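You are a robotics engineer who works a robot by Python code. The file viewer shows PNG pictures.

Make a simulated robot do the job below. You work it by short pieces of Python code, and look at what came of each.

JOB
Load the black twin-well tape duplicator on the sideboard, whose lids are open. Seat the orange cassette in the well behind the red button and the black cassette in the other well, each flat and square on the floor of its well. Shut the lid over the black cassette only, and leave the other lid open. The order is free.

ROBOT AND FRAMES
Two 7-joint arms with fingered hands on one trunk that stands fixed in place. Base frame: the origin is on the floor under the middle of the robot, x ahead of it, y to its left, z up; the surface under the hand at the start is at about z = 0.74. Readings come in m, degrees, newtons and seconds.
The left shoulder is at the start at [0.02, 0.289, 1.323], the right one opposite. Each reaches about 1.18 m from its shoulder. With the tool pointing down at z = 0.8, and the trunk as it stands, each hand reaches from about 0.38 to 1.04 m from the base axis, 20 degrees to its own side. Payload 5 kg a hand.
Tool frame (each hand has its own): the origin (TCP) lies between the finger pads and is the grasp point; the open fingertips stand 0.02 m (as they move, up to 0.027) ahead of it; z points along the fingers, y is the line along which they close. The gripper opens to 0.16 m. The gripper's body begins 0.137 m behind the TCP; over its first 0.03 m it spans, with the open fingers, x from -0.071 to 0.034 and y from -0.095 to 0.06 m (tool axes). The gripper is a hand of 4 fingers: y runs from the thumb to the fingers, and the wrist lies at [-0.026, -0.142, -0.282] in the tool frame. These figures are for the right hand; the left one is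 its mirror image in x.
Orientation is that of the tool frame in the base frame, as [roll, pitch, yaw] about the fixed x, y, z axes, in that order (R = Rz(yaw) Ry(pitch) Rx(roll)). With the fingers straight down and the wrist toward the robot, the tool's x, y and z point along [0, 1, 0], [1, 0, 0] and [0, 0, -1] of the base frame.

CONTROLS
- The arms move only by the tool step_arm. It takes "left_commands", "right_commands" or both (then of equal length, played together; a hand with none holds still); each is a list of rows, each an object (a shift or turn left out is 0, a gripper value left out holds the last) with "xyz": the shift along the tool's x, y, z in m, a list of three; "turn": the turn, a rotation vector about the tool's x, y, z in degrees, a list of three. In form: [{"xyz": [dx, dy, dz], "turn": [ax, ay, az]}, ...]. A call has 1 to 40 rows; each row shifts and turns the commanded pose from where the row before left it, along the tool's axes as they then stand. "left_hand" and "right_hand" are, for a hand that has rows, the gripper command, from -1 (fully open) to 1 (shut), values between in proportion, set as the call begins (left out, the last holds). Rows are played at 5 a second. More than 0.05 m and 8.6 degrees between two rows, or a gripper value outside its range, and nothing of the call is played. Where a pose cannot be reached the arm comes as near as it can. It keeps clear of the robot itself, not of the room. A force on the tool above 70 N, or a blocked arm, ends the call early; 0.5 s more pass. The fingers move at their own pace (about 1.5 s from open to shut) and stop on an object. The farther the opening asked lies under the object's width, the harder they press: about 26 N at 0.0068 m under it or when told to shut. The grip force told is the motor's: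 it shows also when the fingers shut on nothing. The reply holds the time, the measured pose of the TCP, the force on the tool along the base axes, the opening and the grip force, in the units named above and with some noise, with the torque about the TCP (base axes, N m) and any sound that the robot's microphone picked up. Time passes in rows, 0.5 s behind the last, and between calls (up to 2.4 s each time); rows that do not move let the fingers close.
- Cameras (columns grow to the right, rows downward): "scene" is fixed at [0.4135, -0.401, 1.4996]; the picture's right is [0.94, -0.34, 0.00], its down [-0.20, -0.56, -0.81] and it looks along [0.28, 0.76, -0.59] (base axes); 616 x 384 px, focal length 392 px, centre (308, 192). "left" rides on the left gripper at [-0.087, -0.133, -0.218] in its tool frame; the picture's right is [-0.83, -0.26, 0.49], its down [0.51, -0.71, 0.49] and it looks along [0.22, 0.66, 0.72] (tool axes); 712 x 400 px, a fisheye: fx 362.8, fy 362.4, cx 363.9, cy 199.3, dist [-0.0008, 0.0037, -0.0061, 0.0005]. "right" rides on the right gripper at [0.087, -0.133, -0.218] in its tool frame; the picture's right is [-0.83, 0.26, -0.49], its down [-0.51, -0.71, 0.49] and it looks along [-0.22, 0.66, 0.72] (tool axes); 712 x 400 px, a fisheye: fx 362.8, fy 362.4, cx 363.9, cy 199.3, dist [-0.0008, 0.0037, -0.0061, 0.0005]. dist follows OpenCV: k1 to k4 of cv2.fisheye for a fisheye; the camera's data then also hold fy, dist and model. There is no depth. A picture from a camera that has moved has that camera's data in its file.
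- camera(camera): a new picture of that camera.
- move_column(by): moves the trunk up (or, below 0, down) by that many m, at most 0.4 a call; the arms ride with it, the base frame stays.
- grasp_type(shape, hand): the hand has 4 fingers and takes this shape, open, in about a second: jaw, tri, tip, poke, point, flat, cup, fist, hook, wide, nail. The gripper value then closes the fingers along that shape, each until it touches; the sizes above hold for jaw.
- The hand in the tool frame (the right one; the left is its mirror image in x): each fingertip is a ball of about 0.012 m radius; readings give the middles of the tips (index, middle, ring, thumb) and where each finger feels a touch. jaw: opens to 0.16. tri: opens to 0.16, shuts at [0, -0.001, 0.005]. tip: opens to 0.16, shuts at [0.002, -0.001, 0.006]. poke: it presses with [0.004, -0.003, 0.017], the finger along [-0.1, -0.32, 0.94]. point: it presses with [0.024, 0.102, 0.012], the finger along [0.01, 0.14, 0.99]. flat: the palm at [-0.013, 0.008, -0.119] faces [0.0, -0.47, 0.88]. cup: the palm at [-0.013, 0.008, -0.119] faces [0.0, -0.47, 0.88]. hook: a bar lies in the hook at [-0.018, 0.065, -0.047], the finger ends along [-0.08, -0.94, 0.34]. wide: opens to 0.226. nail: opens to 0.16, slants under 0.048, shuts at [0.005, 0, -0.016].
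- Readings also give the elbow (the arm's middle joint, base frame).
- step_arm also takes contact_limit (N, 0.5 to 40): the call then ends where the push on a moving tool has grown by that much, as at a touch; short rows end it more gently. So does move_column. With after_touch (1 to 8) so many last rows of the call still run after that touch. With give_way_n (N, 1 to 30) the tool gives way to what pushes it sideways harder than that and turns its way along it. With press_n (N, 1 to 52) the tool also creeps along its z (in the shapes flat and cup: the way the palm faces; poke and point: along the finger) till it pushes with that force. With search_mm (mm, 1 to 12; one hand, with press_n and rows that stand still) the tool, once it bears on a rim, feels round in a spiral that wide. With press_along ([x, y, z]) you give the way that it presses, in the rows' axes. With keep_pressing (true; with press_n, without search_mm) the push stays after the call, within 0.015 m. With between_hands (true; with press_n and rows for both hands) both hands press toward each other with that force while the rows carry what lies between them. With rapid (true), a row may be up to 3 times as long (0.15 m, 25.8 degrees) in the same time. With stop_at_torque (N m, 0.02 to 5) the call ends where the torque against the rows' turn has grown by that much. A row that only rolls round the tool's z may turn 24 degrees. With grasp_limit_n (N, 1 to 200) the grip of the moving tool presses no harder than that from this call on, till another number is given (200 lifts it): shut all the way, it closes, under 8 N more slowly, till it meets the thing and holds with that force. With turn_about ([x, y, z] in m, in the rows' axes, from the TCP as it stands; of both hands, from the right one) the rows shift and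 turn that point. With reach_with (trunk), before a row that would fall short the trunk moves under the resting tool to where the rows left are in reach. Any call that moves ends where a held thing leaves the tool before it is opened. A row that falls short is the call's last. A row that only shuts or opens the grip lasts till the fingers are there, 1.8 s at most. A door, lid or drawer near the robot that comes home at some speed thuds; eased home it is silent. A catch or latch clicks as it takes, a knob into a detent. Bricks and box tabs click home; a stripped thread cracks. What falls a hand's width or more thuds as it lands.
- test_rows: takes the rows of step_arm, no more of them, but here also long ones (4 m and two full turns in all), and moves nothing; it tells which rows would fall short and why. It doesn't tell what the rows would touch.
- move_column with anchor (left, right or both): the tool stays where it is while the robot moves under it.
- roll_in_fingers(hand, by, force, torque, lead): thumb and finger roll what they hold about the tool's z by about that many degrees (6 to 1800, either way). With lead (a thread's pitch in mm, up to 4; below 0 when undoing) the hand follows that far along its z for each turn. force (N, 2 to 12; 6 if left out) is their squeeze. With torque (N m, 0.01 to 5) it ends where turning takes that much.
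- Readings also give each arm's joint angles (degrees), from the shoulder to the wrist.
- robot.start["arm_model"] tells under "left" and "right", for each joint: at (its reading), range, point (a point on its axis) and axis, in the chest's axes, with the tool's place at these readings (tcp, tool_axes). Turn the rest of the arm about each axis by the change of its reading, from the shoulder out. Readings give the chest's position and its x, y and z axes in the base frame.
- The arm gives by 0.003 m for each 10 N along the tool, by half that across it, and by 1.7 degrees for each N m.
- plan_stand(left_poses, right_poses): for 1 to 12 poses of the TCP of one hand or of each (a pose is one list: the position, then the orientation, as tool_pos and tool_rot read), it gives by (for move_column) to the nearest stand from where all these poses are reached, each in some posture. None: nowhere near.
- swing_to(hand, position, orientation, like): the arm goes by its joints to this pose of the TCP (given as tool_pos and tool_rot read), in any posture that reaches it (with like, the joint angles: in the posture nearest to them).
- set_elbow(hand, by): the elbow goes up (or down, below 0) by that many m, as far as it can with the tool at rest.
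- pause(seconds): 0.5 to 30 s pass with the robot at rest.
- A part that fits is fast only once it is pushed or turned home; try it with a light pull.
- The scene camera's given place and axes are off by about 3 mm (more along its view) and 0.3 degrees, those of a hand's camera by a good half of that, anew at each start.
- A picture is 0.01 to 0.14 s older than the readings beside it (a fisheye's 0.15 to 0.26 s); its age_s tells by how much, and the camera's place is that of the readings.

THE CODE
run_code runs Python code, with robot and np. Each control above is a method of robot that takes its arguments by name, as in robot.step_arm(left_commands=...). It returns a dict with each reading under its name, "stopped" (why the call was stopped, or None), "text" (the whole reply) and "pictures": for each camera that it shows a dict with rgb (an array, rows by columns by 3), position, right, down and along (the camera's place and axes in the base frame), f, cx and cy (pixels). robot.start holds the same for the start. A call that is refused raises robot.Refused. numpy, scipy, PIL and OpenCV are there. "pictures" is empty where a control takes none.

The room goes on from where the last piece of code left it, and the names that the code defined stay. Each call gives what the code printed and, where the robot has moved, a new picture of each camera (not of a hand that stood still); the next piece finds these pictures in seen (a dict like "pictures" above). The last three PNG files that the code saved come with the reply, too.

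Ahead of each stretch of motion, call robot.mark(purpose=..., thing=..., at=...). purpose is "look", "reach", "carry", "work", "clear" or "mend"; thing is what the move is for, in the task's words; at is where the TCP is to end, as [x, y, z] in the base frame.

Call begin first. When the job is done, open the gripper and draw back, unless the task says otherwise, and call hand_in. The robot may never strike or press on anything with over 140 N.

Request:
begin()

```text
The code runs in /workdir/runs/start0.
time_s: 0.0
left_tool_pos: [0.6374, 0.5327, 1.182]
left_tool_rot: [-179.9, 0.1, 90.0]
left_contact_force: [0.5, -0.6, 0.3]
left_torque: [0.03, -0.03, -0.02]
left_opening: 0.1596
left_gripper_force: 0.0
left_shape: jaw
left_fingertips: [[-0.0109, 0.0905, 0.0043], [0.0192, 0.0926, 0.0061], [0.0481, 0.0926, 0.0], [0.0004, -0.0929, 0.0038]]
left_joint angles: [166.8, 29.7, -14.7, 109.1, -23.7, -15.9, -9.4]
left_elbow: [0.1392, 0.5187, 1.691]
right_tool_pos: [0.5993, -0.0237, 1.1774]
right_tool_rot: [-179.9, -0.1, 90.0]
right_contact_force: [-0.9, -0.2, 0.1]
right_torque: [-0.02, 0.04, 0.03]
right_opening: 0.1596
right_gripper_force: 0.1
right_shape: jaw
right_fingertips: [[0.0107, 0.0904, 0.005], [-0.0185, 0.0924, 0.0068], [-0.0482, 0.0929, 0.0003], [0.0003, -0.0929, 0.0031]]
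right_joint angles: [155.3, 3.1, 36.9, 117.3, 100.3, 33.9, -85.2]
right_elbow: [0.2337, -0.291, 1.7189]
trunk travel left (down, up): [-0.325, 0.365]
chest position: [0.0084, 0.0043, 1.3264]
chest axes: [[1.0, 0.0, -0.0062], [0.0, 1.0, -0.0029], [0.0062, 0.0029, 1.0]]
at 0 s; pictures: scene, right, left
```

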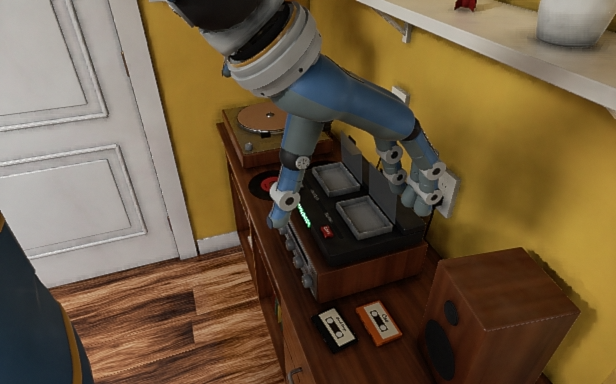

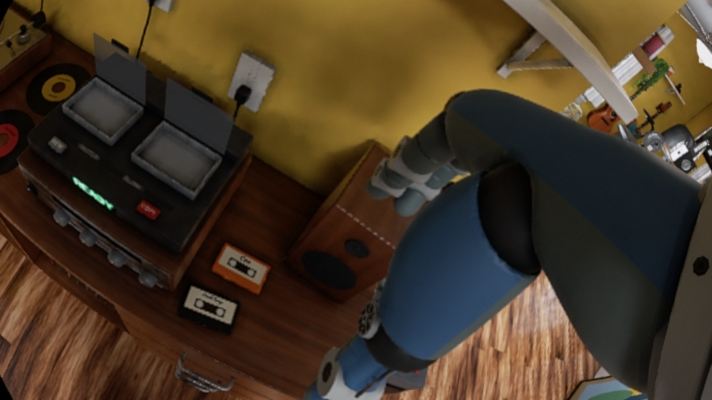

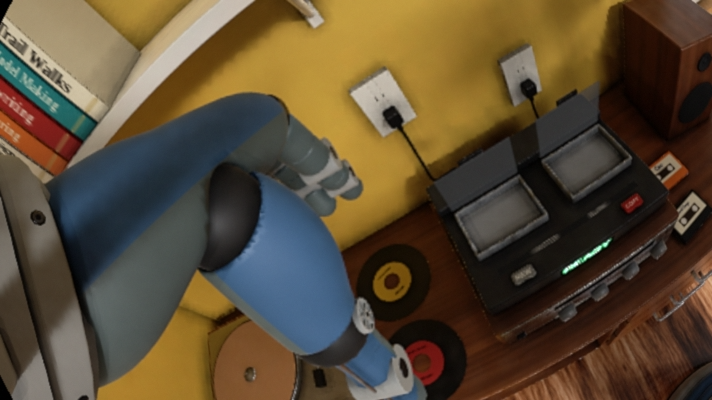

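```python
import numpy as np, cv2
from PIL import Image
print(robot.start.keys())
P0=robot.start['pictures']
for k,p in P0.items():
    print(k,{a:(b if a!='rgb' else b.shape) for a,b in p.items()})
print(robot.start['arm_model'])
def crop(p,box,s,name):
    im=Image.fromarray(p['rgb']).crop(box)
    im=im.resize((im.width*s,im.height*s),Image.BICUBIC)
    im.save(name)
crop(P0['scene'],(260,120,460,370),5,'a.png')
crop(P0['right'],(10,20,290,350),4,'b.png')
crop(P0['left'],(420,70,712,350),4,'c.png')
```

```text
dict_keys(['stopped', 'text', 'time_s', 'left_tool_pos', 'left_tool_rot', 'left_contact_force', 'left_torque', 'left_opening', 'left_gripper_force', 'left_shape', 'left_fingertips', 'left_joint angles', 'left_elbow', 'right_tool_pos', 'right_tool_rot', 'right_contact_force', 'right_torque', 'right_opening', 'right_gripper_force', 'right_shape', 'right_fingertips', 'right_joint angles', 'right_elbow', 'trunk travel left (down, up)', 'chest position', 'chest axes', 'pictures', 'arm_model'])
scene {'position': array([ 0.4135, -0.401 ,  1.4996]), 'right': array([ 0.9399, -0.3415,  0.    ]), 'down': array([-0.2019, -0.5557, -0.8065]), 'along': array([ 0.2754,  0.758 , -0.5912]), 'f': 392.2, 'cx': 308.0, 'cy': 192.0, 'age_s': 0.04, 'rgb': (384, 616, 3)}
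right {'position': array([0.4668, 0.0628, 1.3962]), 'right': array([ 0.2588, -0.8342,  0.487 ]), 'down': array([-0.711 , -0.5058, -0.4885]), 'along': array([ 0.6538, -0.2198, -0.724 ]), 'f': 362.8, 'cx': 363.9, 'cy': 199.3, 'fy': 362.4, 'dist': array([-0.0008,  0.0037, -0.0061,  0.0005]), 'model': 'fisheye', 'age_s': 0.223, 'rgb': (400, 712, 3)}
left {'position': array([0.5059, 0.4468, 1.4011]), 'right': array([-0.2602, -0.8345, -0.4858]), 'down': array([-0.7095,  0.5064, -0.49  ]), 'along': array([ 0.6548,  0.2173, -0.7238]), 'f': 362.8, 'cx': 363.9, 'cy': 199.3, 'fy': 362.4, 'dist': array([-0.0008,  0.0037, -0.0061,  0.0005]), 'model': 'fisheye', 'age_s': 0.247, 'rgb': (400, 712, 3)}
{'left': {'at': [166.8, 29.66, -14.67, 109.1, -23.72, -15.93, -9.41], 'range': [[-66.0, 170.0], [-23.0, 147.0], [-147.0, 147.0], [2.0, 144.0], [-164.0, 164.0], [-115.0, 115.0], [-172.0, 172.0]], 'point': [[0.0119, 0.2044, -0.0034], [0.0119, 0.2852, -0.0032], [0.0378, 0.3512, 0.1107], [0.13, 0.513, 0.3647], [0.2526, 0.538, 0.31], [0.4776, 0.5514, 0.1427], [0.5112, 0.5516, 0.0992]], 'axis': [[0.0, -1.0, -0.0029], [-0.975, -0.0007, 0.2224], [-0.1932, -0.4924, -0.8487], [-0.3534, 0.8418, -0.4079], [-0.8017, -0.0478, 0.5958], [0.1297, -0.987, 0.0952], [-0.6107, -0.0038, 0.7918]], 'slides': [False, False, False, False, False, False, False], 'tcp': [0.6232, 0.5263, -0.1378], 'tool_axes': [[-0.0002, 1.0, 0.0047], [0.9999, 0.0001, 0.0112], [0.0112, 0.0047, -0.9999]]}, 'right': {'at': [155.29, 3.08, 36.94, 117.33, 100.29, 33.93, -85.25], 'range': [[-66.0, 170.0], [-23.0, 147.0], [-147.0, 147.0], [2.0, 144.0], [-164.0, 164.0], [-115.0, 115.0], [-172.0, 172.0]], 'point': [[0.0119, -0.2121, -0.0046], [0.0119, -0.2929, -0.0049], [0.0671, -0.3005, 0.1172], [0.2217, -0.2974, 0.3916], [0.3082, -0.2156, 0.3246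], [0.4401, -0.0585, 0.133], [0.4736, -0.0583, 0.0894]], 'axis': [[0.0, -1.0, -0.0029], [0.911, 0.0012, -0.4123], [0.4118, -0.0565, 0.9095], [-0.5297, 0.7973, 0.2893], [0.4697, 0.5598, -0.6827], [-0.7895, -0.0797, -0.6086], [0.6103, 0.0041, -0.7922]], 'slides': [False, False, False, False, False, False, False], 'tcp': [0.5855, -0.0306, -0.1473], 'tool_axes': [[0.0, 1.0, 0.0052], [0.9999, -0.0001, 0.0106], [0.0106, 0.0052, -0.9999]]}}
at 0 s; pictures: a.png, b.png, c.png
```

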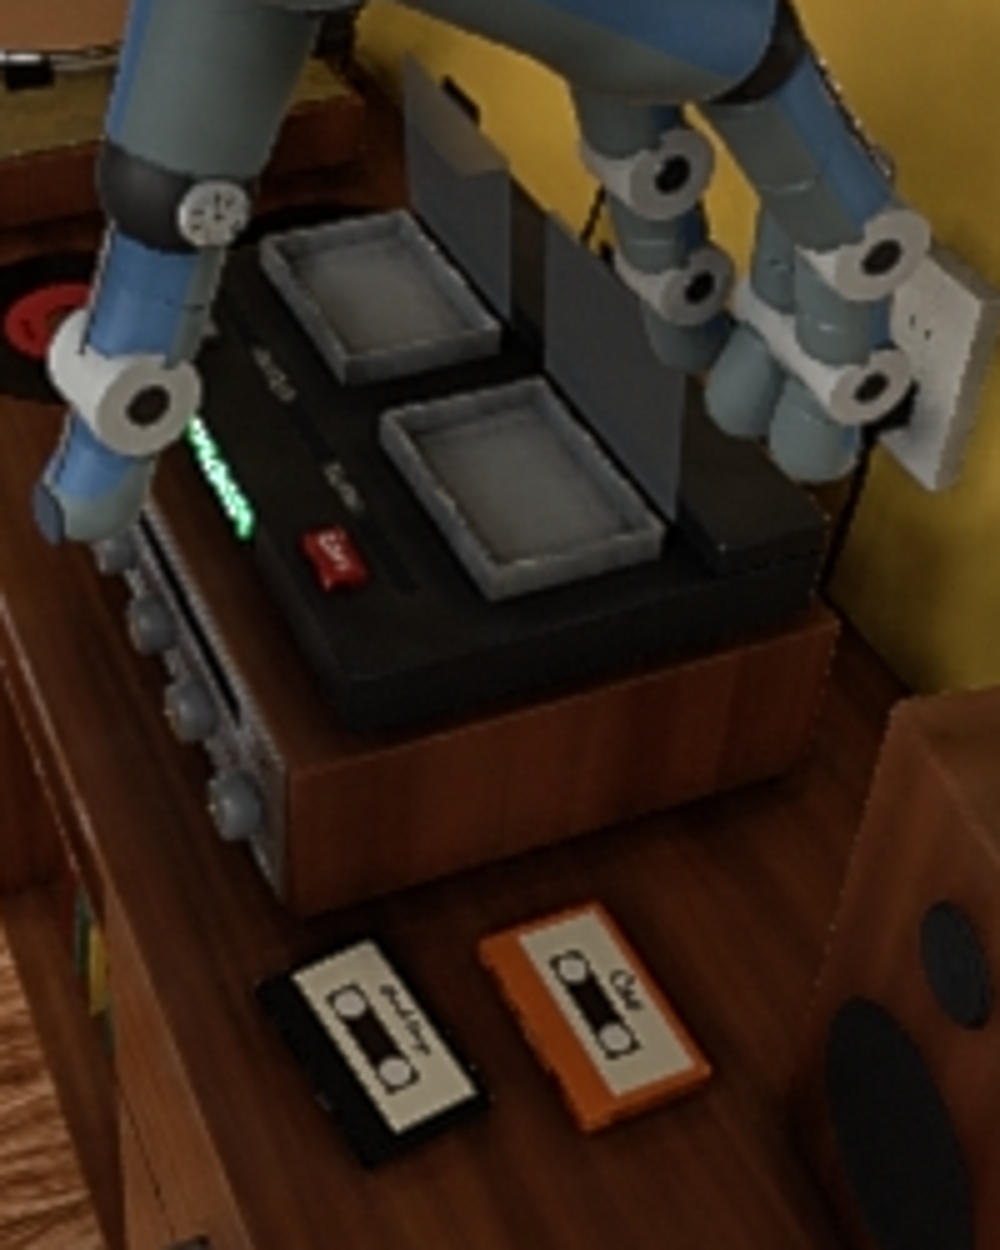

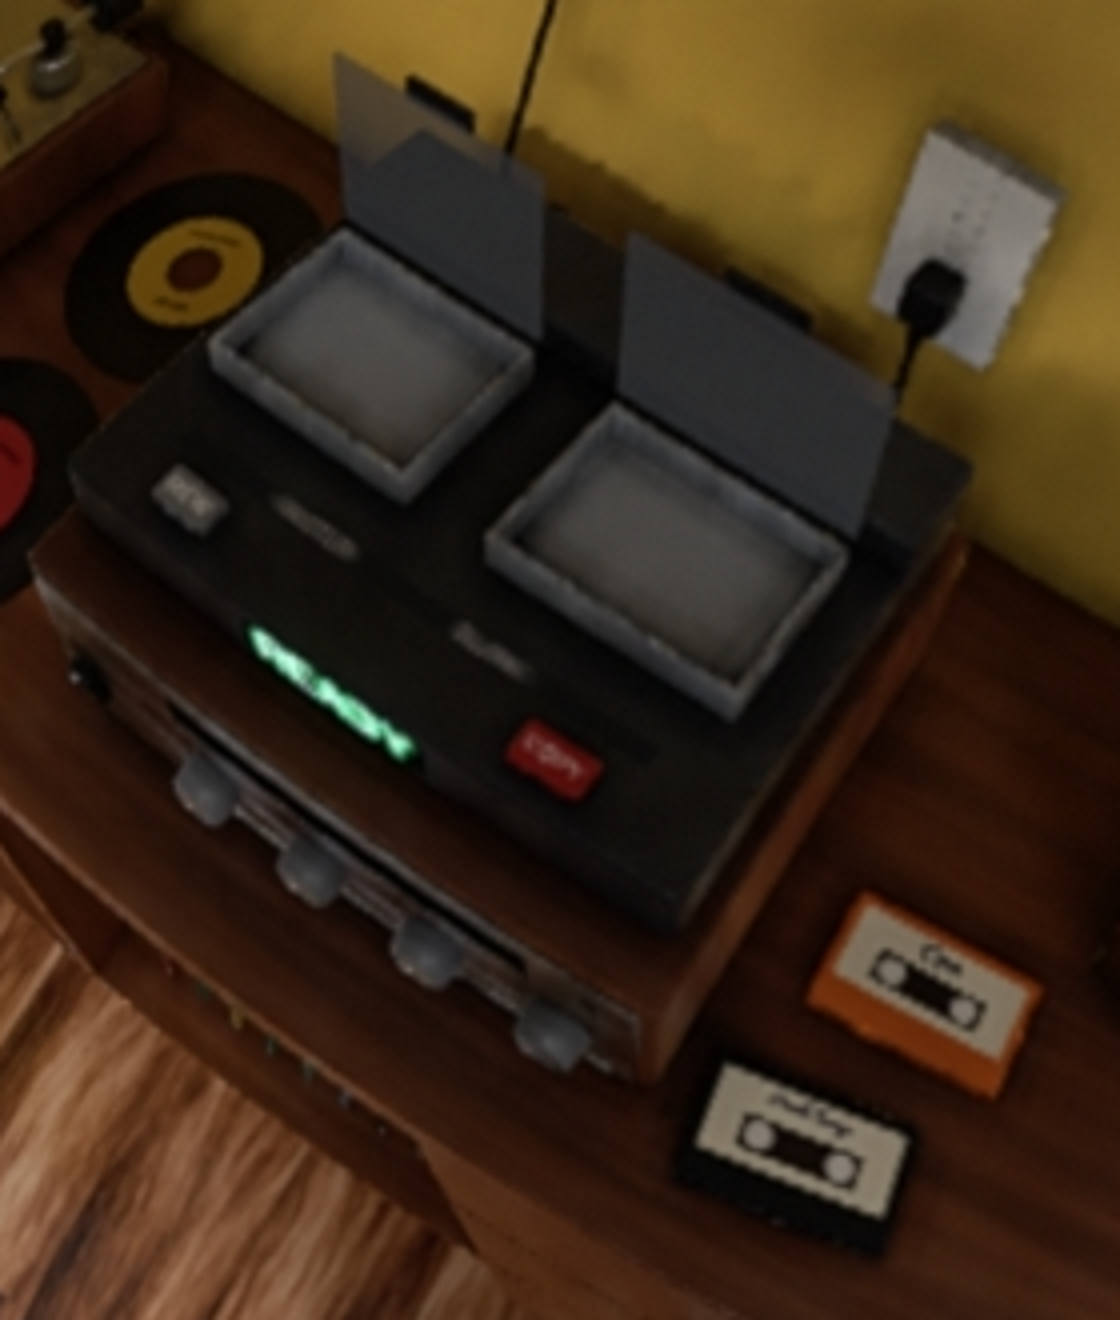

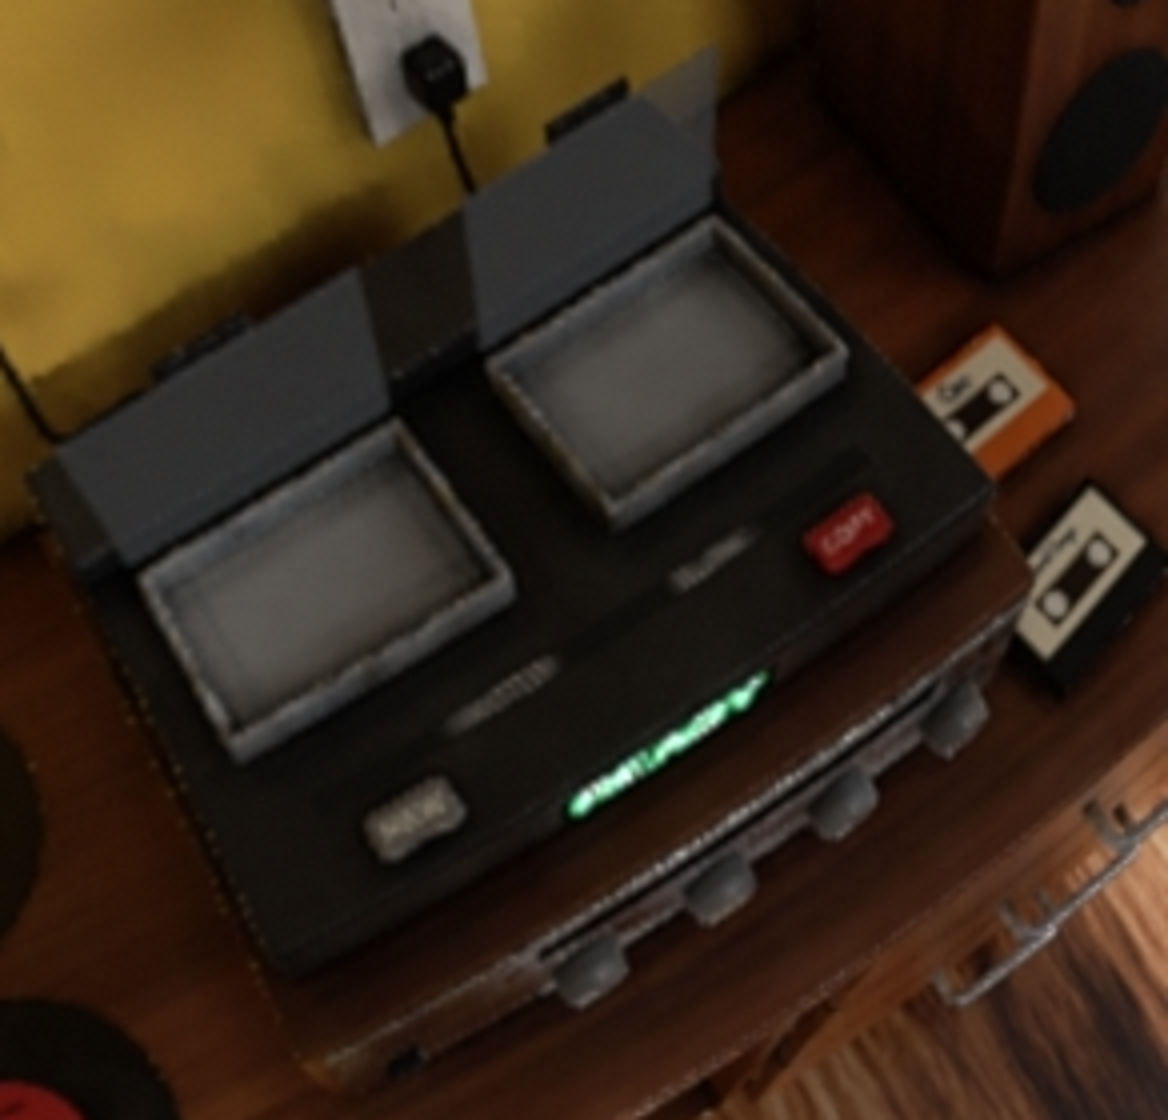

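```python
from scipy.spatial.transform import Rotation as Rot
from scipy.optimize import least_squares
np.set_printoptions(precision=4,suppress=True,linewidth=160)
def ray(p,uv):
    u,v=uv
    if p.get('model')=='fisheye':
        x=(u-p['cx'])/p['f'];y=(v-p['cy'])/p['fy']
        td=np.hypot(x,y);k=p['dist'];t=td
        for _ in range(20):
            t=td/(1+k[0]*t**2+k[1]*t**4+k[2]*t**6+k[3]*t**8)
        d=np.array([x/td*np.sin(t),y/td*np.sin(t),np.cos(t)])
    else:
        d=np.array([(u-p['cx'])/p['f'],(v-p['cy'])/p['f'],1.])
    w=d[0]*p['right']+d[1]*p['down']+d[2]*p['along']
    return np.array(p['position']),w/np.linalg.norm(w)
def proj(p,X):
    d=np.asarray(X)-p['position']
    M=np.array([p['right'],p['down'],p['along']]).T
    x,y,z=np.linalg.solve(M,d)
    if p.get('model')=='fisheye':
        r=np.hypot(x,y);t=np.arctan2(r,z);k=p['dist']
        td=t*(1+k[0]*t**2+k[1]*t**4+k[2]*t**6+k[3]*t**8)
        return np.array([p['cx']+p['f']*td*x/r,p['cy']+p['fy']*td*y/r])
    return np.array([p['cx']+p['f']*x/z,p['cy']+p['f']*y/z])
def tri(obs):
    A=np.zeros((3,3));b=np.zeros(3)
    for p,uv in obs:
        o,d=ray(p,uv);M=np.eye(3)-np.outer(d,d);A+=M;b+=M@o
    X=np.linalg.solve(A,b)
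    return X,[np.round(proj(p,X)-uv,1) for p,uv in obs]
def onz(p,uv,z):
    o,d=ray(p,uv);return o+d*(z-o[2])/d[2]
S=lambda u,v:(P0['scene'],np.array([260+u/5,120+v/5]))
R_=lambda u,v:(P0['right'],np.array([10+u/4,20+v/4]))
L_=lambda u,v:(P0['left'],np.array([420+u/4,70+v/4]))
pts={
'Rw_fl':[S(381,415),R_(487,538),L_(612,505)],
'Rw_bl':[S(541,377),R_(618,402),L_(487,360)],
'Rw_br':[S(664,523),R_(848,553),L_(717,213)],
'Rw_fr':[S(488,571),R_(735,692),L_(848,352)],
'Lw_fl':[S(261,240),R_(209,343),L_(235,742)],
'Lw_bl':[S(407,210),R_(345,228),L_(138,578)],
'Lw_br':[S(499,327),R_(534,350),L_(398,417)],
'Lw_fr':[S(342,358),R_(405,477),L_(514,578)],
'Rw_fr_bot':[S(492,600),R_(733,718)],
'Rw_fl_bot':[R_(488,562),L_(616,530)],
'Llid_tl':[S(404,52),R_(335,53),L_(57,447)],
'Llid_tr':[S(510,165),R_(545,178),L_(358,266)],
'Rlid_tl':[S(548,212),R_(630,232),L_(465,198)],
'Rlid_tr':[R_(897,392),L_(717,43)],
'Llid_br':[S(508,318),R_(542,340),L_(390,410)],
'Rlid_br':[S(675,520),R_(860,538),L_(716,200)],
'Ltab_l':[S(445,76),R_(410,76),L_(155,365)],
'Ltab_r':[S(478,108),R_(473,113),L_(245,315)],
'copy':[S(335,555),R_(555,755),L_(848,530)],
'o_bl':[S(598,902),R_(865,892)],
'o_br':[S(711,1068),R_(1043,988),L_(997,325)],
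'o_fr':[S(585,1122),R_(997,1090),L_(1075,405)],
'o_fl':[S(478,942),R_(808,993)],
'o_hl':[S(570,968),R_(889,971)],
'o_hr':[S(618,1041),R_(964,1011),L_(1001,391)],
'b_hl':[S(348,1002),R_(759,1135),L_(1055,606)],
'b_hr':[S(396,1073),R_(841,1167),L_(1099,551)],
'amp_fr_top':[S(288,768),R_(640,1020),L_(1030,590)],
'amp_fr_bot':[S(295,918),R_(645,1085)],
'amp_br_top':[S(837,617),R_(968,545)],
'dup_fr':[S(345,680),R_(680,895),L_(992,487)],
}
T={}
for k,o in pts.items():
    T[k],e=tri(o);print(k,T[k],e)
```

```text
Rw_fl [0.7381 0.2908 0.909 ] [array([-0.2, -0.3]), array([ 1.2, -0.5]), array([0.2, 1.2])]
Rw_bl [0.8263 0.292  0.9076] [array([-0.2,  0.2]), array([-0.1,  0.1]), array([-0.2, -0.4])]
Rw_br [0.8236 0.1681 0.9104] [array([-0.8,  0.9]), array([ 0.4, -1.3]), array([-0. , -0.3])]
Rw_fr [0.7377 0.1698 0.9092] [array([-0.2, -0.1]), array([0.1, 0.5]), array([-0.4, -0.3])]
Lw_fl [0.7371 0.4596 0.9095] [array([-0.5, -0.3]), array([1.3, 0.1]), array([-0.3,  0.5])]
Lw_bl [0.8258 0.4622 0.9072] [array([-0.9,  0.1]), array([0.6, 0.5]), array([-1. , -1.1])]
Lw_br [0.8245 0.3379 0.9093] [array([-0.4, -0.1]), array([0.6, 0.4]), array([-0.5, -0.2])]
Lw_fr [0.7368 0.338  0.9104] [array([-0.1,  0.1]), array([-0.2,  0.2]), array([-0.2, -0.5])]
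Rw_fr_bot [0.7401 0.1692 0.8901] [array([-0.5,  0.3]), array([ 0.4, -0.8])]
Rw_fl_bot [0.7359 0.2906 0.8951] [array([ 0.3, -0.4]), array([0.2, 0.5])]
Llid_tl [0.8198 0.4613 1.0102] [array([-0.3, -0.3]), array([0.7, 0.5]), array([-0.4,  0.2])]
Llid_tr [0.8219 0.3378 1.008 ] [array([-0.4, -0.3]), array([0.7, 0.8]), array([-0.6, -0.2])]
Rlid_tl [0.8198 0.2915 1.0094] [array([-0.1, -0.7]), array([0.9, 0.7]), array([-0.2,  0.8])]
Rlid_tr [0.82   0.1691 1.0098] [array([-0.1,  0.1]), array([-0.1, -0.2])]
Llid_br [0.8293 0.3387 0.9118] [array([-0.6,  0.4]), array([0. , 0.2]), array([-0.7, -1.1])]
Rlid_br [0.828  0.166  0.9141] [array([-0.7,  0.4]), array([0.2, 0. ]), array([-0.5, -0.7])]
Ltab_l [0.8235 0.4179 1.0168] [array([-0.3, -0.3]), array([0.7, 0.6]), array([-0.4,  0. ])]
Ltab_r [0.8246 0.3818 1.0155] [array([-0.6,  0. ]), array([0.4, 0.7]), array([-0.9, -0.8])]
copy [0.6825 0.2156 0.8966] [array([-0.5,  0. ]), array([ 0.7, -0.3]), array([-0.2,  0.1])]
o_bl [0.7701 0.0957 0.7529] [array([-0.7,  0.4]), array([ 0.5, -0.9])]
o_br [ 0.7726 -0.0006  0.7534] [array([-0.9,  1. ]), array([-0.3, -1.4]), array([ 0.2, -0.6])]
o_fr [ 0.7123 -0.0029  0.7516] [array([-0.2,  0.3]), array([-0.3, -0.1]), array([-0.1, -0.5])]
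o_fl [0.7092 0.0953 0.752 ] [array([-0.3,  0.2]), array([ 0.2, -0.4])]
o_hl [0.7403 0.0671 0.7534] [array([-0.8,  0.4]), array([ 0.5, -0.9])]
o_hr [0.7426 0.0269 0.7516] [array([-0.9,  0.6]), array([ 0.5, -1.1]), array([ 0. , -0.1])]
b_hl [0.6389 0.0847 0.7528] [array([-0.9,  0.6]), array([ 0.2, -1.3]), array([ 0.1, -0.3])]
b_hr [0.6451 0.0453 0.7523] [array([-0.9,  0.5]), array([ 0.5, -1.3]), array([0.1, 0.1])]
amp_fr_top [0.6306 0.1426 0.8475] [array([-1.2,  0.7]), array([ 0.8, -2.1]), array([0.3, 0.1])]
amp_fr_bot [0.6342 0.1394 0.7479] [array([-1.2,  0.5]), array([ 0.9, -1.4])]
amp_br_top [0.9056 0.1356 0.8544] [array([-0.9,  0.8]), array([ 0.7, -1.2])]
dup_fr [0.6633 0.1486 0.8875] [array([ 0.8, -0.2]), array([-0.8,  0.5]), array([0.3, 0.1])]
at 0 s; pictures: none, as the robot has not moved
```

```python
def avgcam(name,n=6):
    ps=[robot.camera(camera=name)['pictures'][name] for _ in range(n)]
    p=dict(ps[-1]);p['rgb']=np.clip(np.mean([q['rgb'].astype(float) for q in ps],0)+.5,0,255).astype(np.uint8)
    for k in ('position','right','down','along'):p[k]=np.mean([q[k] for q in ps],0)
    return p
A0={k:avgcam(k) for k in ('scene','right','left')}
def crop(p,box,s,name,gamma=0.6,marks=None):
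    a=(255*(p['rgb']/255.)**gamma).astype(np.uint8)
    im=Image.fromarray(a).crop(box)
    im=im.resize((im.width*s,im.height*s),Image.LANCZOS)
    a=np.array(im)
    if marks:
        for poly in marks:
            q=[((proj(p,X)-box[:2])*s) for X in poly]
            if len(q)==1: cv2.circle(a,tuple(int(v) for v in q[0]),3,(0,255,255),1,cv2.LINE_AA)
            for i in range(len(q)-1):
                cv2.line(a,tuple(int(v*16) for v in q[i]-.5),tuple(int(v*16) for v in q[i+1]-.5),(0,255,255),1,cv2.LINE_AA,4)
    Image.fromarray(a).save(name)
crop(A0['scene'],(290,265,420,365),9,'a.png')
crop(A0['right'],(130,230,290,345),8,'b.png')
crop(A0['scene'],(0,0,616,384),2,'c.png')
```

```text
at 0 s; pictures: a.png, b.png, c.png
```

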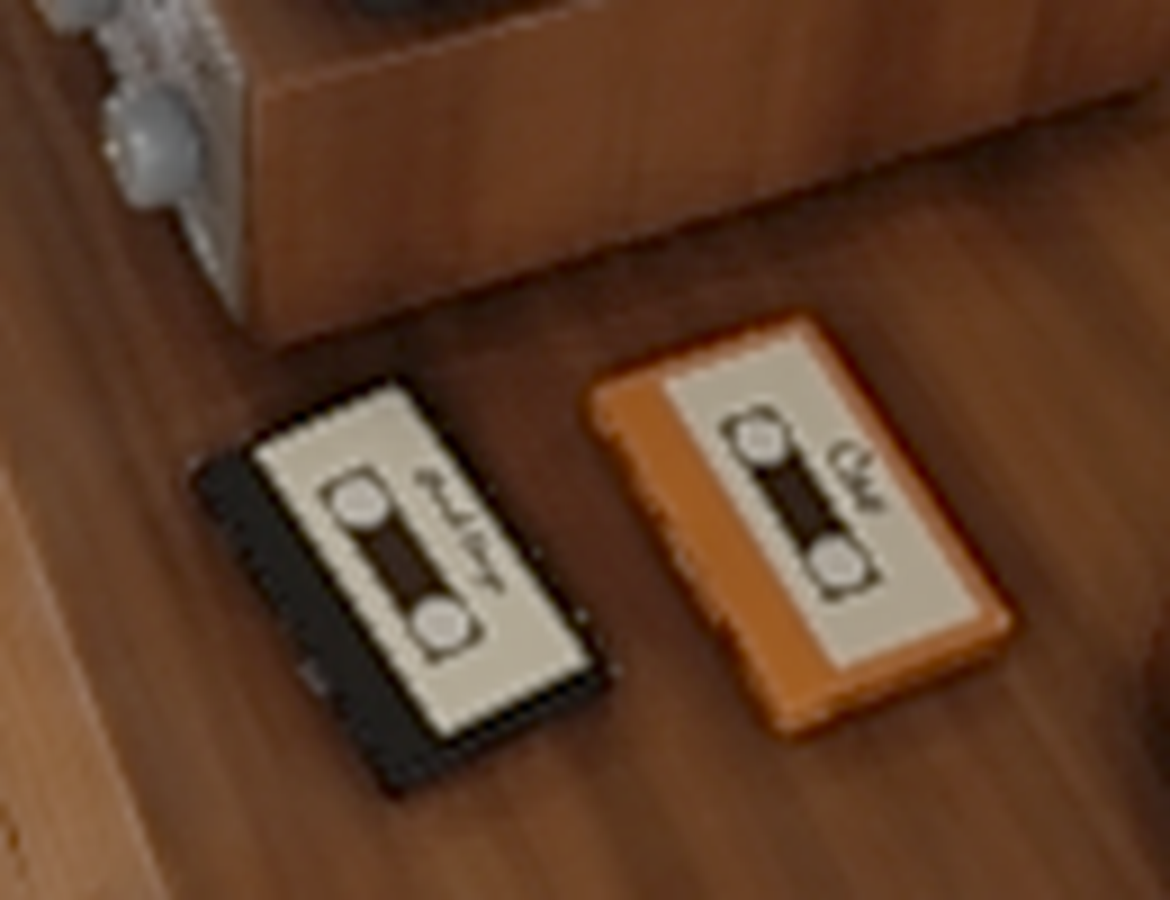

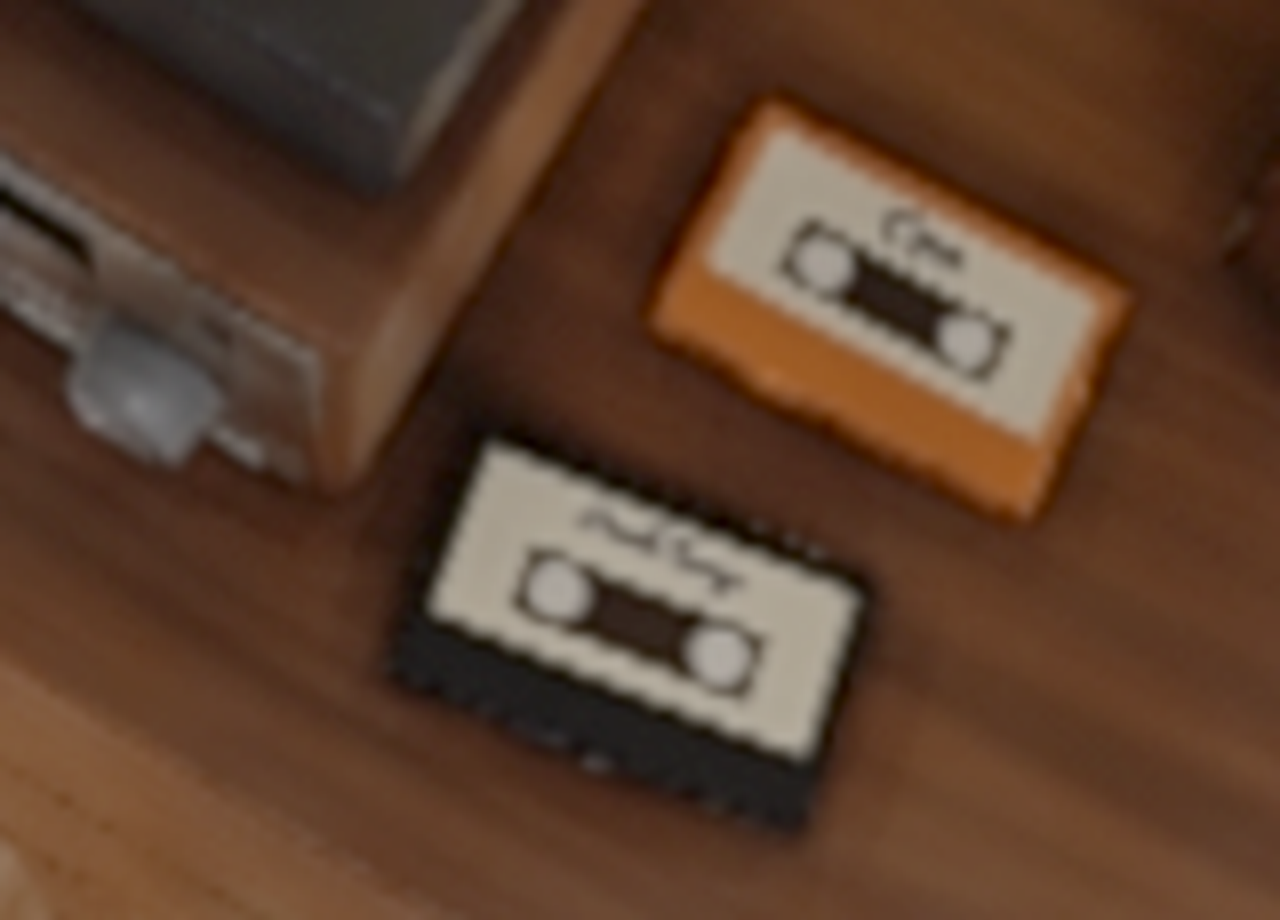

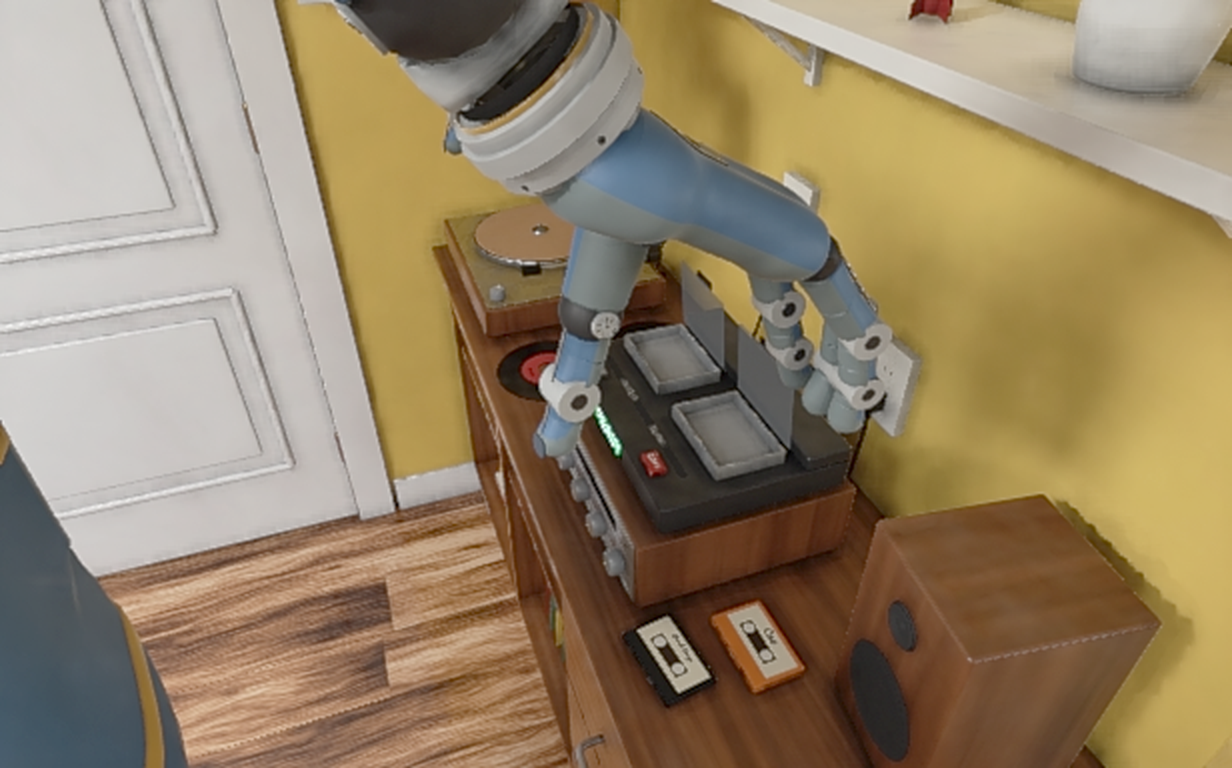

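```python
S2=lambda u,v:(A0['scene'],np.array([290+u/9,265+v/9]))
R2=lambda u,v:(A0['right'],np.array([130+u/8,230+v/8]))
S3=lambda u,v:(A0['scene'],np.array([u/2,v/2]))
R1=lambda u,v:(A0['right'],np.array([u,v],float))
L1=lambda u,v:(A0['left'],np.array([u,v],float))
p2={
'ol_bl':[S2(797,328),R2(778,127)],'ol_br':[S2(985,612),R2(1103,297)],'ol_fr':[S2(842,668),R2(1035,442)],'ol_fl':[S2(660,378),R2(703,266)],
'o_hl':[S2(758,437),R2(825,264)],'o_hr':[S2(838,562),R2(968,340)],
'bl_bl':[S2(393,383),R2(490,437)],'bl_br':[S2(592,660),R2(866,594)],'bl_fr':[S2(447,738),R2(806,762)],'bl_fl':[S2(252,452),R2(425,610)],
'b_hl':[S2(358,503),R2(558,593)],'b_hr':[S2(440,627),R2(718,658)],
'b_fl':[S2(190,465),R2(388,660)],'b_fr':[S2(393,790),R2(805,825)],
'knob':[S2(135,150),R2(130,420)],
'ampb':[S2(262,352),R2(335,495)],'ampt':[S2(255,90),R2(338,350)],
'spk_fl':[S3(878,520),R1(336,207)],'spk_bl':[S3(1043,496),R1(376,140)],
'spk_fl_bot':[S3(835,690),R1(287,261),L1(668,139)],
}
for k,o in p2.items():
    T[k],e=tri(o);print(k,T[k],e)
zt=T['spk_fl'][2]
for uv in [(973,660),(1160,622)]: print('spk top',onz(*S3(*uv),zt))
for c in 'ob':
    C=np.mean([T[c+'l_'+k] for k in('bl','br','fr','fl')],0)
    d=T[c+'l_bl']+T[c+'l_fl']-T[c+'l_br']-T[c+'l_fr']
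    print(c,C,np.degrees(np.arctan2(-d[0],d[1])),np.linalg.norm(d)/2,(T[c+'_hl']+T[c+'_hr'])/2)
# sideboard front edge
for uv in [(0,470),(170,895)]: print('edge',onz(*S2(*uv),0.74))
# shelf front edge : intersect plane of the scene line with a right-camera ray
def lineplane(p,uv1,uv2,q,uv):
    o,d1=ray(p,uv1);_,d2=ray(p,uv2);n=np.cross(d1,d2);o2,d=ray(q,uv);return o2+d*((o-o2)@n)/(d@n)
for uv in [(60,170),(150,90),(265,0)]:
    print('shelf',lineplane(A0['scene'],np.array([358,2]),np.array([616,108]),A0['left'],np.array(uv)))
def Rtool(theta,yaw=0):
    t=np.radians(theta)
    R=np.array([[-np.cos(t),0,-np.sin(t)],[0,1,0],[np.sin(t),0,-np.cos(t)]]).T
    return Rot.from_euler('z',yaw,degrees=True).as_matrix()@R
def pose(p,R): return list(map(float,p))+list(map(float,Rot.from_matrix(R).as_euler('xyz',degrees=True)))
for th in (25,35,45):
    print(th,robot.plan_stand(right_poses=[pose([.741,.047,.757],Rtool(th)),pose([.642,.065,.757],Rtool(th,9)),pose([.781,.23,.925],Rtool(th)),pose([.781,.40,.925],Rtool(th))])['text'])
```

```text
ol_bl [0.7642 0.091  0.7571] [array([-0.8,  0.5]), array([ 0.6, -1. ])]
ol_br [0.7679 0.0028 0.7555] [array([-0.7,  0.4]), array([ 0.4, -0.8])]
ol_fr [0.728  0.0021 0.7536] [array([-1.2,  0.7]), array([ 0.8, -1.3])]
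ol_fl [0.7244 0.0902 0.7554] [array([-1. ,  0.5]), array([ 0.7, -1.1])]
o_hl [0.7397 0.0654 0.756 ] [array([-0.8,  0.4]), array([ 0.5, -0.9])]
o_hr [0.7413 0.0271 0.7552] [array([-0.9,  0.5]), array([ 0.6, -1. ])]
bl_bl [0.6614 0.1135 0.7536] [array([-0.7,  0.3]), array([ 0.5, -0.8])]
bl_br [0.6726 0.0222 0.7574] [array([-1. ,  0.5]), array([ 0.7, -1.1])]
bl_fr [0.6326 0.0177 0.7533] [array([-1.5,  0.6]), array([ 0.9, -1.6])]
bl_fl [0.6199 0.1076 0.7518] [array([-1. ,  0.4]), array([ 0.7, -1.1])]
b_hl [0.6384 0.0835 0.7537] [array([-1.1,  0.4]), array([ 0.7, -1.2])]
b_hr [0.6438 0.0454 0.7527] [array([-1.1,  0.5]), array([ 0.7, -1.2])]
b_fl [0.6048 0.1096 0.7515] [array([-0.7,  0.3]), array([ 0.5, -0.8])]
b_fr [0.6185 0.0119 0.75  ] [array([-0.7,  0.3]), array([ 0.5, -0.8])]
knob [0.6134 0.1783 0.7901] [array([-1.3,  0.5]), array([ 1. , -1.5])]
ampb [0.6338 0.1379 0.748 ] [array([-1.2,  0.5]), array([ 0.9, -1.4])]
ampt [0.6326 0.1402 0.8463] [array([-0.6,  0.3]), array([ 0.5, -0.8])]
spk_fl [ 0.7928 -0.0241  0.9943] [array([-1.3,  1.1]), array([ 1. , -1.9])]
spk_bl [ 0.9657 -0.0433  0.9903] [array([ 1.4, -1.6]), array([-0.9,  1.9])]
spk_fl_bot [ 0.8007 -0.0277  0.743 ] [array([ 1.3, -0.9]), array([-0.8,  1.6]), array([-0.1, -0.1])]
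spk top [ 0.7785 -0.166   0.9943]
spk top [ 0.9369 -0.1879  0.9943]
o [0.7461 0.0465 0.7554] 2.3795973192831967 0.08825954889408281 [0.7405 0.0463 0.7556]
b [0.6466 0.0653 0.754 ] 7.539362919566039 0.09144807924541788 [0.6411 0.0644 0.7532]
edge [0.5637 0.1327 0.74  ]
edge [0.5651 0.0109 0.74  ]
shelf [0.7107 0.666  1.3752]
shelf [0.7849 0.605  1.3466]
shelf [0.8329 0.4906 1.3286]
25 by: None
35 by: None
45 by: -0.1
at 0 s; pictures: scene
```

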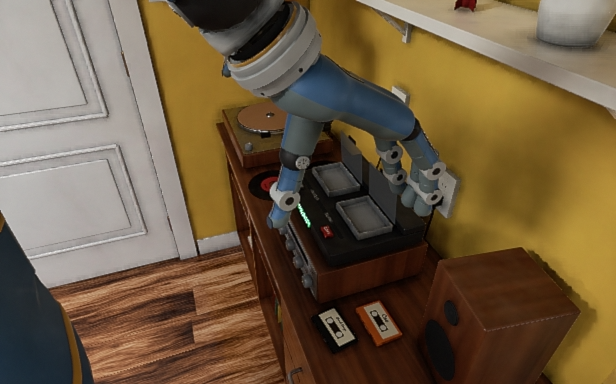

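```python
robot.mark(purpose='reach',thing='orange cassette',at=[0.74,0.046,0.755])
r=robot.grasp_type(shape='tip',hand='right')
print(r['text'])
A1={k:avgcam(k,3) for k in ('scene','right','left')}
crop(A1['scene'],(220,20,480,260),4,'a.png')
```

```text
time_s: 0.9
left_tool_pos: [0.6369, 0.5324, 1.1819]
left_tool_rot: [-179.9, 0.1, 90.0]
left_contact_force: [0.8, 0.2, 0.1]
left_torque: [0.03, -0.01, -0.03]
left_opening: 0.1596
left_gripper_force: 0.1
left_shape: jaw
left_fingertips: [[-0.0109, 0.0905, 0.0043], [0.0192, 0.0926, 0.0061], [0.0481, 0.0926, 0.0], [0.0004, -0.0929, 0.0038]]
left_joint angles: [166.8, 29.7, -14.6, 109.1, -23.7, -16.0, -9.4]
left_elbow: [0.1392, 0.5187, 1.691]
right_tool_pos: [0.5989, -0.024, 1.1774]
right_tool_rot: [-179.9, 0.0, 89.9]
right_contact_force: [-0.4, 0.0, -0.8]
right_torque: [-0.04, 0.0, 0.0]
right_opening: 0.1516
right_gripper_force: 0.1
right_shape: tip
right_fingertips: [[0.0008, 0.0902, 0.0037], [-0.0163, -0.0046, -0.066], [-0.0456, -0.0106, -0.0837], [0.0003, -0.0929, 0.0031]]
right_joint angles: [155.3, 3.1, 37.0, 117.3, 100.5, 34.1, -85.4]
right_elbow: [0.2337, -0.291, 1.7189]
trunk travel left (down, up): [-0.325, 0.365]
chest position: [0.0082, 0.0043, 1.3264]
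chest axes: [[1.0, 0.0, -0.006], [0.0, 1.0, -0.0029], [0.006, 0.0029, 1.0]]
at 3 s; pictures: scene, right, a.png
```

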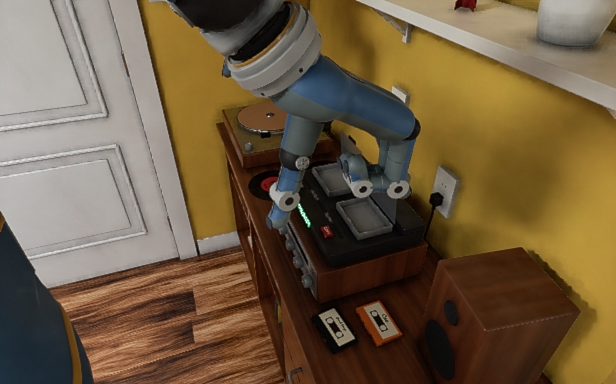

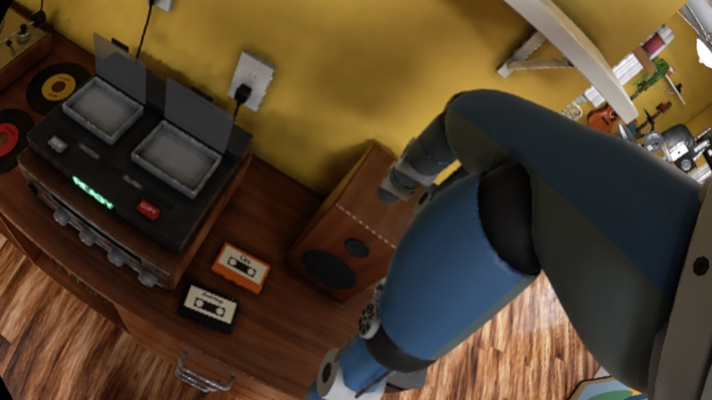

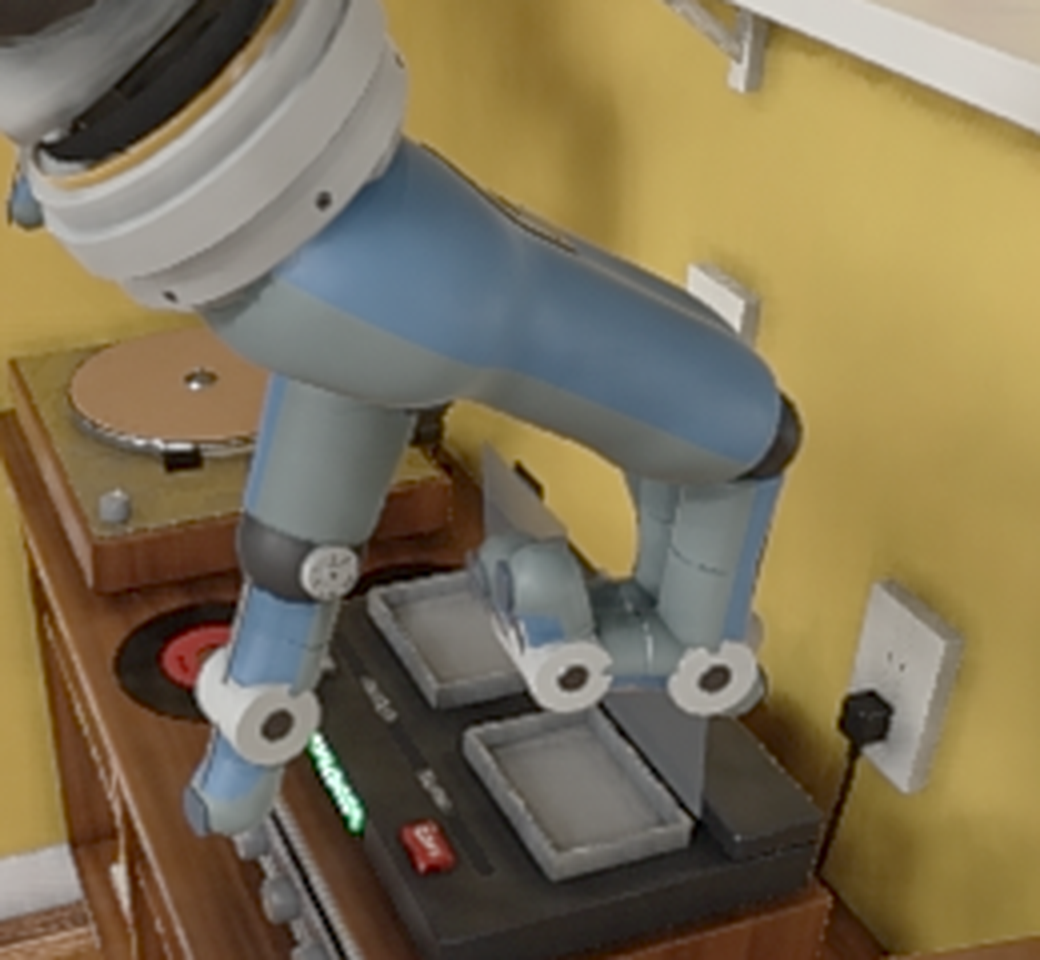

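```python
def toolpose(r,h='right'):
    return np.array(r[h+'_tool_pos']),Rot.from_euler('xyz',r[h+'_tool_rot'],degrees=True).as_matrix()
def intool(p,uv,tp,tR,x):
    o,d=ray(p,np.array(uv));o=tR.T@(o-tp);d=tR.T@d;return o+d*(x-o[0])/d[0]
tp,tR=toolpose(r)
sc=A1['scene']
for n,uv,x in [('ring DIP',(572,678),-.062),('ring PIP',(712,678),-.064),('ring MCP',(770,440),-.055),('ring tip',(530,580),-.0456),('thumb IP',(275,722),-.018),('thumb MP',(332,570),-.016),('thumb tip',(230,800),0),('thumb base',(300,380),0),('thumb MP back',(240,540),0),('thumb IP back',(200,680),0.01)]:
    print(n,intool(sc,(220+uv[0]/4,20+uv[1]/4),tp,tR,x))
tp0,tR0=toolpose(robot.start)
for n,uv,x in [('idx PIP',(675,175),-.002),('idx DIP',(705,285),-.002),('idx tip',(685,330),.011),('ring PIP',(880,255),-.064),('ring DIP',(875,385),-.064),('ring tip',(812,440),-.048)]:
    print(n,intool(sc,(260+uv[0]/5,120+uv[1]/5),tp0,tR0,x))
crop(A1['right'],(280,60,560,400),3,'a.png',marks=[[tp+tR@np.array(f)] for f in r['right_fingertips']])
```

```text
ring DIP [-0.062  -0.0051 -0.0635]
ring PIP [-0.064   0.0401 -0.0538]
ring MCP [-0.055   0.0523 -0.1245]
ring tip [-0.0456 -0.0122 -0.0878]
thumb IP [-0.018  -0.0795 -0.0355]
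thumb MP [-0.016  -0.0604 -0.0839]
thumb tip [-0.     -0.0903  0.0065]
thumb base [ 0.     -0.0638 -0.1363]
thumb MP back [ 0.     -0.0828 -0.0893]
thumb IP back [ 0.01   -0.0951 -0.0357]
idx PIP [-0.002   0.0709 -0.0593]
idx DIP [-0.002   0.0861 -0.0212]
idx tip [0.011  0.0914 0.0039]
ring PIP [-0.064   0.0887 -0.0687]
ring DIP [-0.064   0.0965 -0.0282]
ring tip [-0.048   0.0946  0.0008]
at 3 s; pictures: a.png
```

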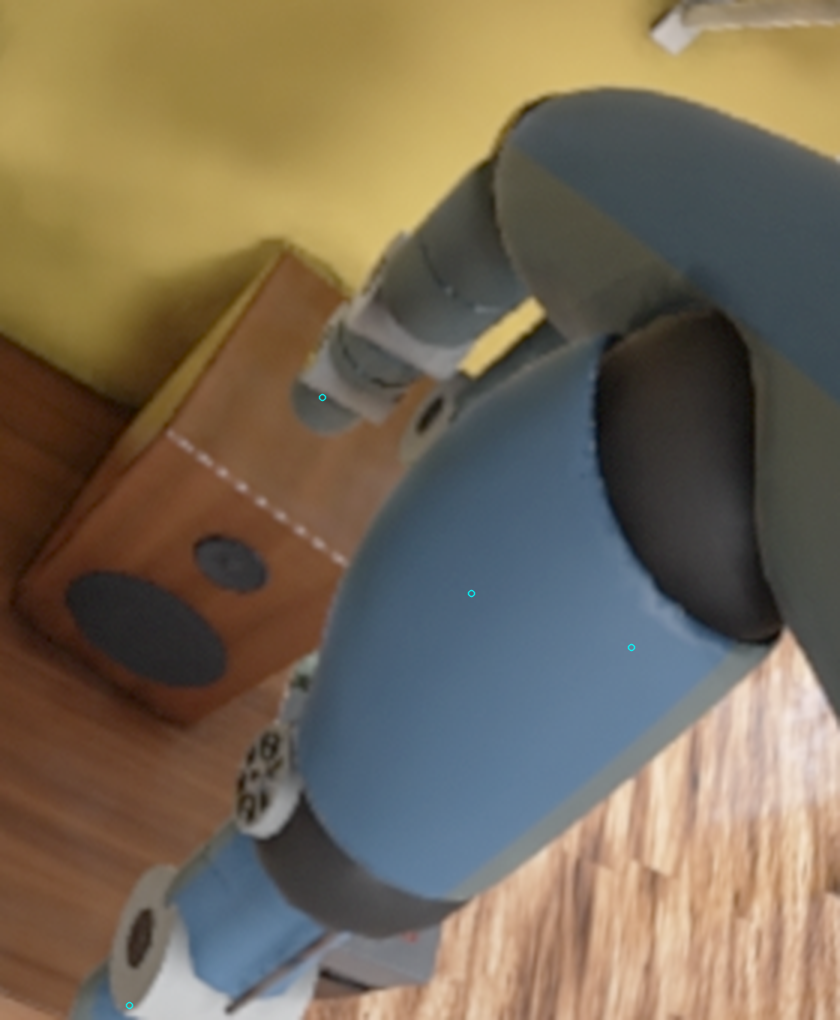

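```python
from scipy.spatial.transform import Slerp
from scipy.interpolate import PchipInterpolator
def rows_from(poses):
    out=[]
    for (p0,R0),(p1,R1_) in zip(poses[:-1],poses[1:]):
        out.append({'xyz':[float(v) for v in R0.T@(p1-p0)],'turn':[float(v) for v in Rot.from_matrix(R0.T@R1_).as_rotvec(degrees=True)]})
    return out
def path(way,step=0.04,ang=7.0,ease=True,nmin=1):
    # way: list of (p,R); smooth curve through them, eased at both ends
    ps=np.array([w[0] for w in way],float);Rs=Rot.from_matrix([w[1] for w in way])
    c=[max(np.linalg.norm(ps[i+1]-ps[i])/step,np.degrees((Rs[i].inv()*Rs[i+1]).magnitude())/ang,1e-3) for i in range(len(ps)-1)]
    s=np.r_[0,np.cumsum(c)];f=PchipInterpolator(s,ps);sl=Slerp(s,Rs)
    n=max(nmin,int(np.ceil(s[-1]))+(2 if ease else 0))
    while True:
        w=np.ones(n)
        if ease and n>=4: w[0]=.4;w[1]=.8;w[-2]=.7;w[-1]=.3
        t=np.clip(np.r_[0,np.cumsum(w)]/w.sum()*s[-1],0,s[-1])
        poses=[(f(u),sl(u).as_matrix()) for u in t];rw=rows_from(poses)
        if max(np.linalg.norm(q['xyz']) for q in rw)<0.049 and max(np.linalg.norm(q['turn']) for q in rw)<8.5: return rw
        n+=1
def brief(r,h='right'):
    for k in ('tool_pos','tool_rot','contact_force','torque','opening','gripper_force','fingertips','joint angles','elbow'): print(' ',k,r[h+'_'+k])
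    print('  stopped',r['stopped'],'t',r['time_s'],'chest',r.get('chest position'))
    for l in r['text'].split('\n'):
        if not any(l.startswith(a) for a in ('left_tool','right_tool','left_co','right_co','left_torq','right_torq','left_op','right_op','left_gr','right_gr','left_sh','right_sh','left_fingertips','right_fingertips','left_j','right_j','left_el','right_el','chest','time_s','trunk')): print('  >',l)
cur=toolpose(r)
for th in (40,45,50):
  for dz in (0,0.1,0.15,0.2):
    up=np.array([0,0,dz])
    print(th,dz,robot.plan_stand(right_poses=[pose(np.array([.741,.047,.755])+up,Rtool(th,2)),pose(np.array([.642,.065,.755])+up,Rtool(th,18)),pose(np.array([.781,.23,.925])+up,Rtool(th)),pose(np.array([.781,.40,.925])+up,Rtool(th,10)),pose(np.array([.77,.40,.96])+up,Rtool(th,10))])['text'])
way=[cur,(np.array([.70,.035,.93]),Rtool(45,2)),(np.array([.741,.047,.855]),Rtool(45,2))]
print(robot.test_rows(right_commands=rows_from(way))['text'])
way+= [(np.array([.741,.047,1.05]),Rtool(45,2)),(np.array([.781,.23,1.02]),Rtool(45,0)),(np.array([.642,.065,.855]),Rtool(45,18)),(np.array([.781,.40,1.02]),Rtool(45,10))]
print(robot.test_rows(right_commands=rows_from(way))['text'])
```

```text
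40 0 by: -0.1
40 0.1 by: 0.0
40 0.15 by: 0.0
40 0.2 by: 0.0
45 0 by: -0.1
45 0.1 by: 0.0
45 0.15 by: 0.0
45 0.2 by: 0.0
50 0 by: -0.1
50 0.1 by: 0.0
50 0.15 by: 0.0
50 0.2 by: 0.0
every row is in reach
right fingertips at the last pose, as now bent (base frame): [[0.74, 0.137, 0.851], [0.701, 0.04, 0.917], [0.711, 0.034, 0.947], [0.746, -0.046, 0.852]]
every row is in reach
right fingertips at the last pose, as now bent (base frame): [[0.767, 0.49, 1.017], [0.741, 0.387, 1.082], [0.753, 0.383, 1.113], [0.798, 0.308, 1.017]]
at 6 s; pictures: scene
```

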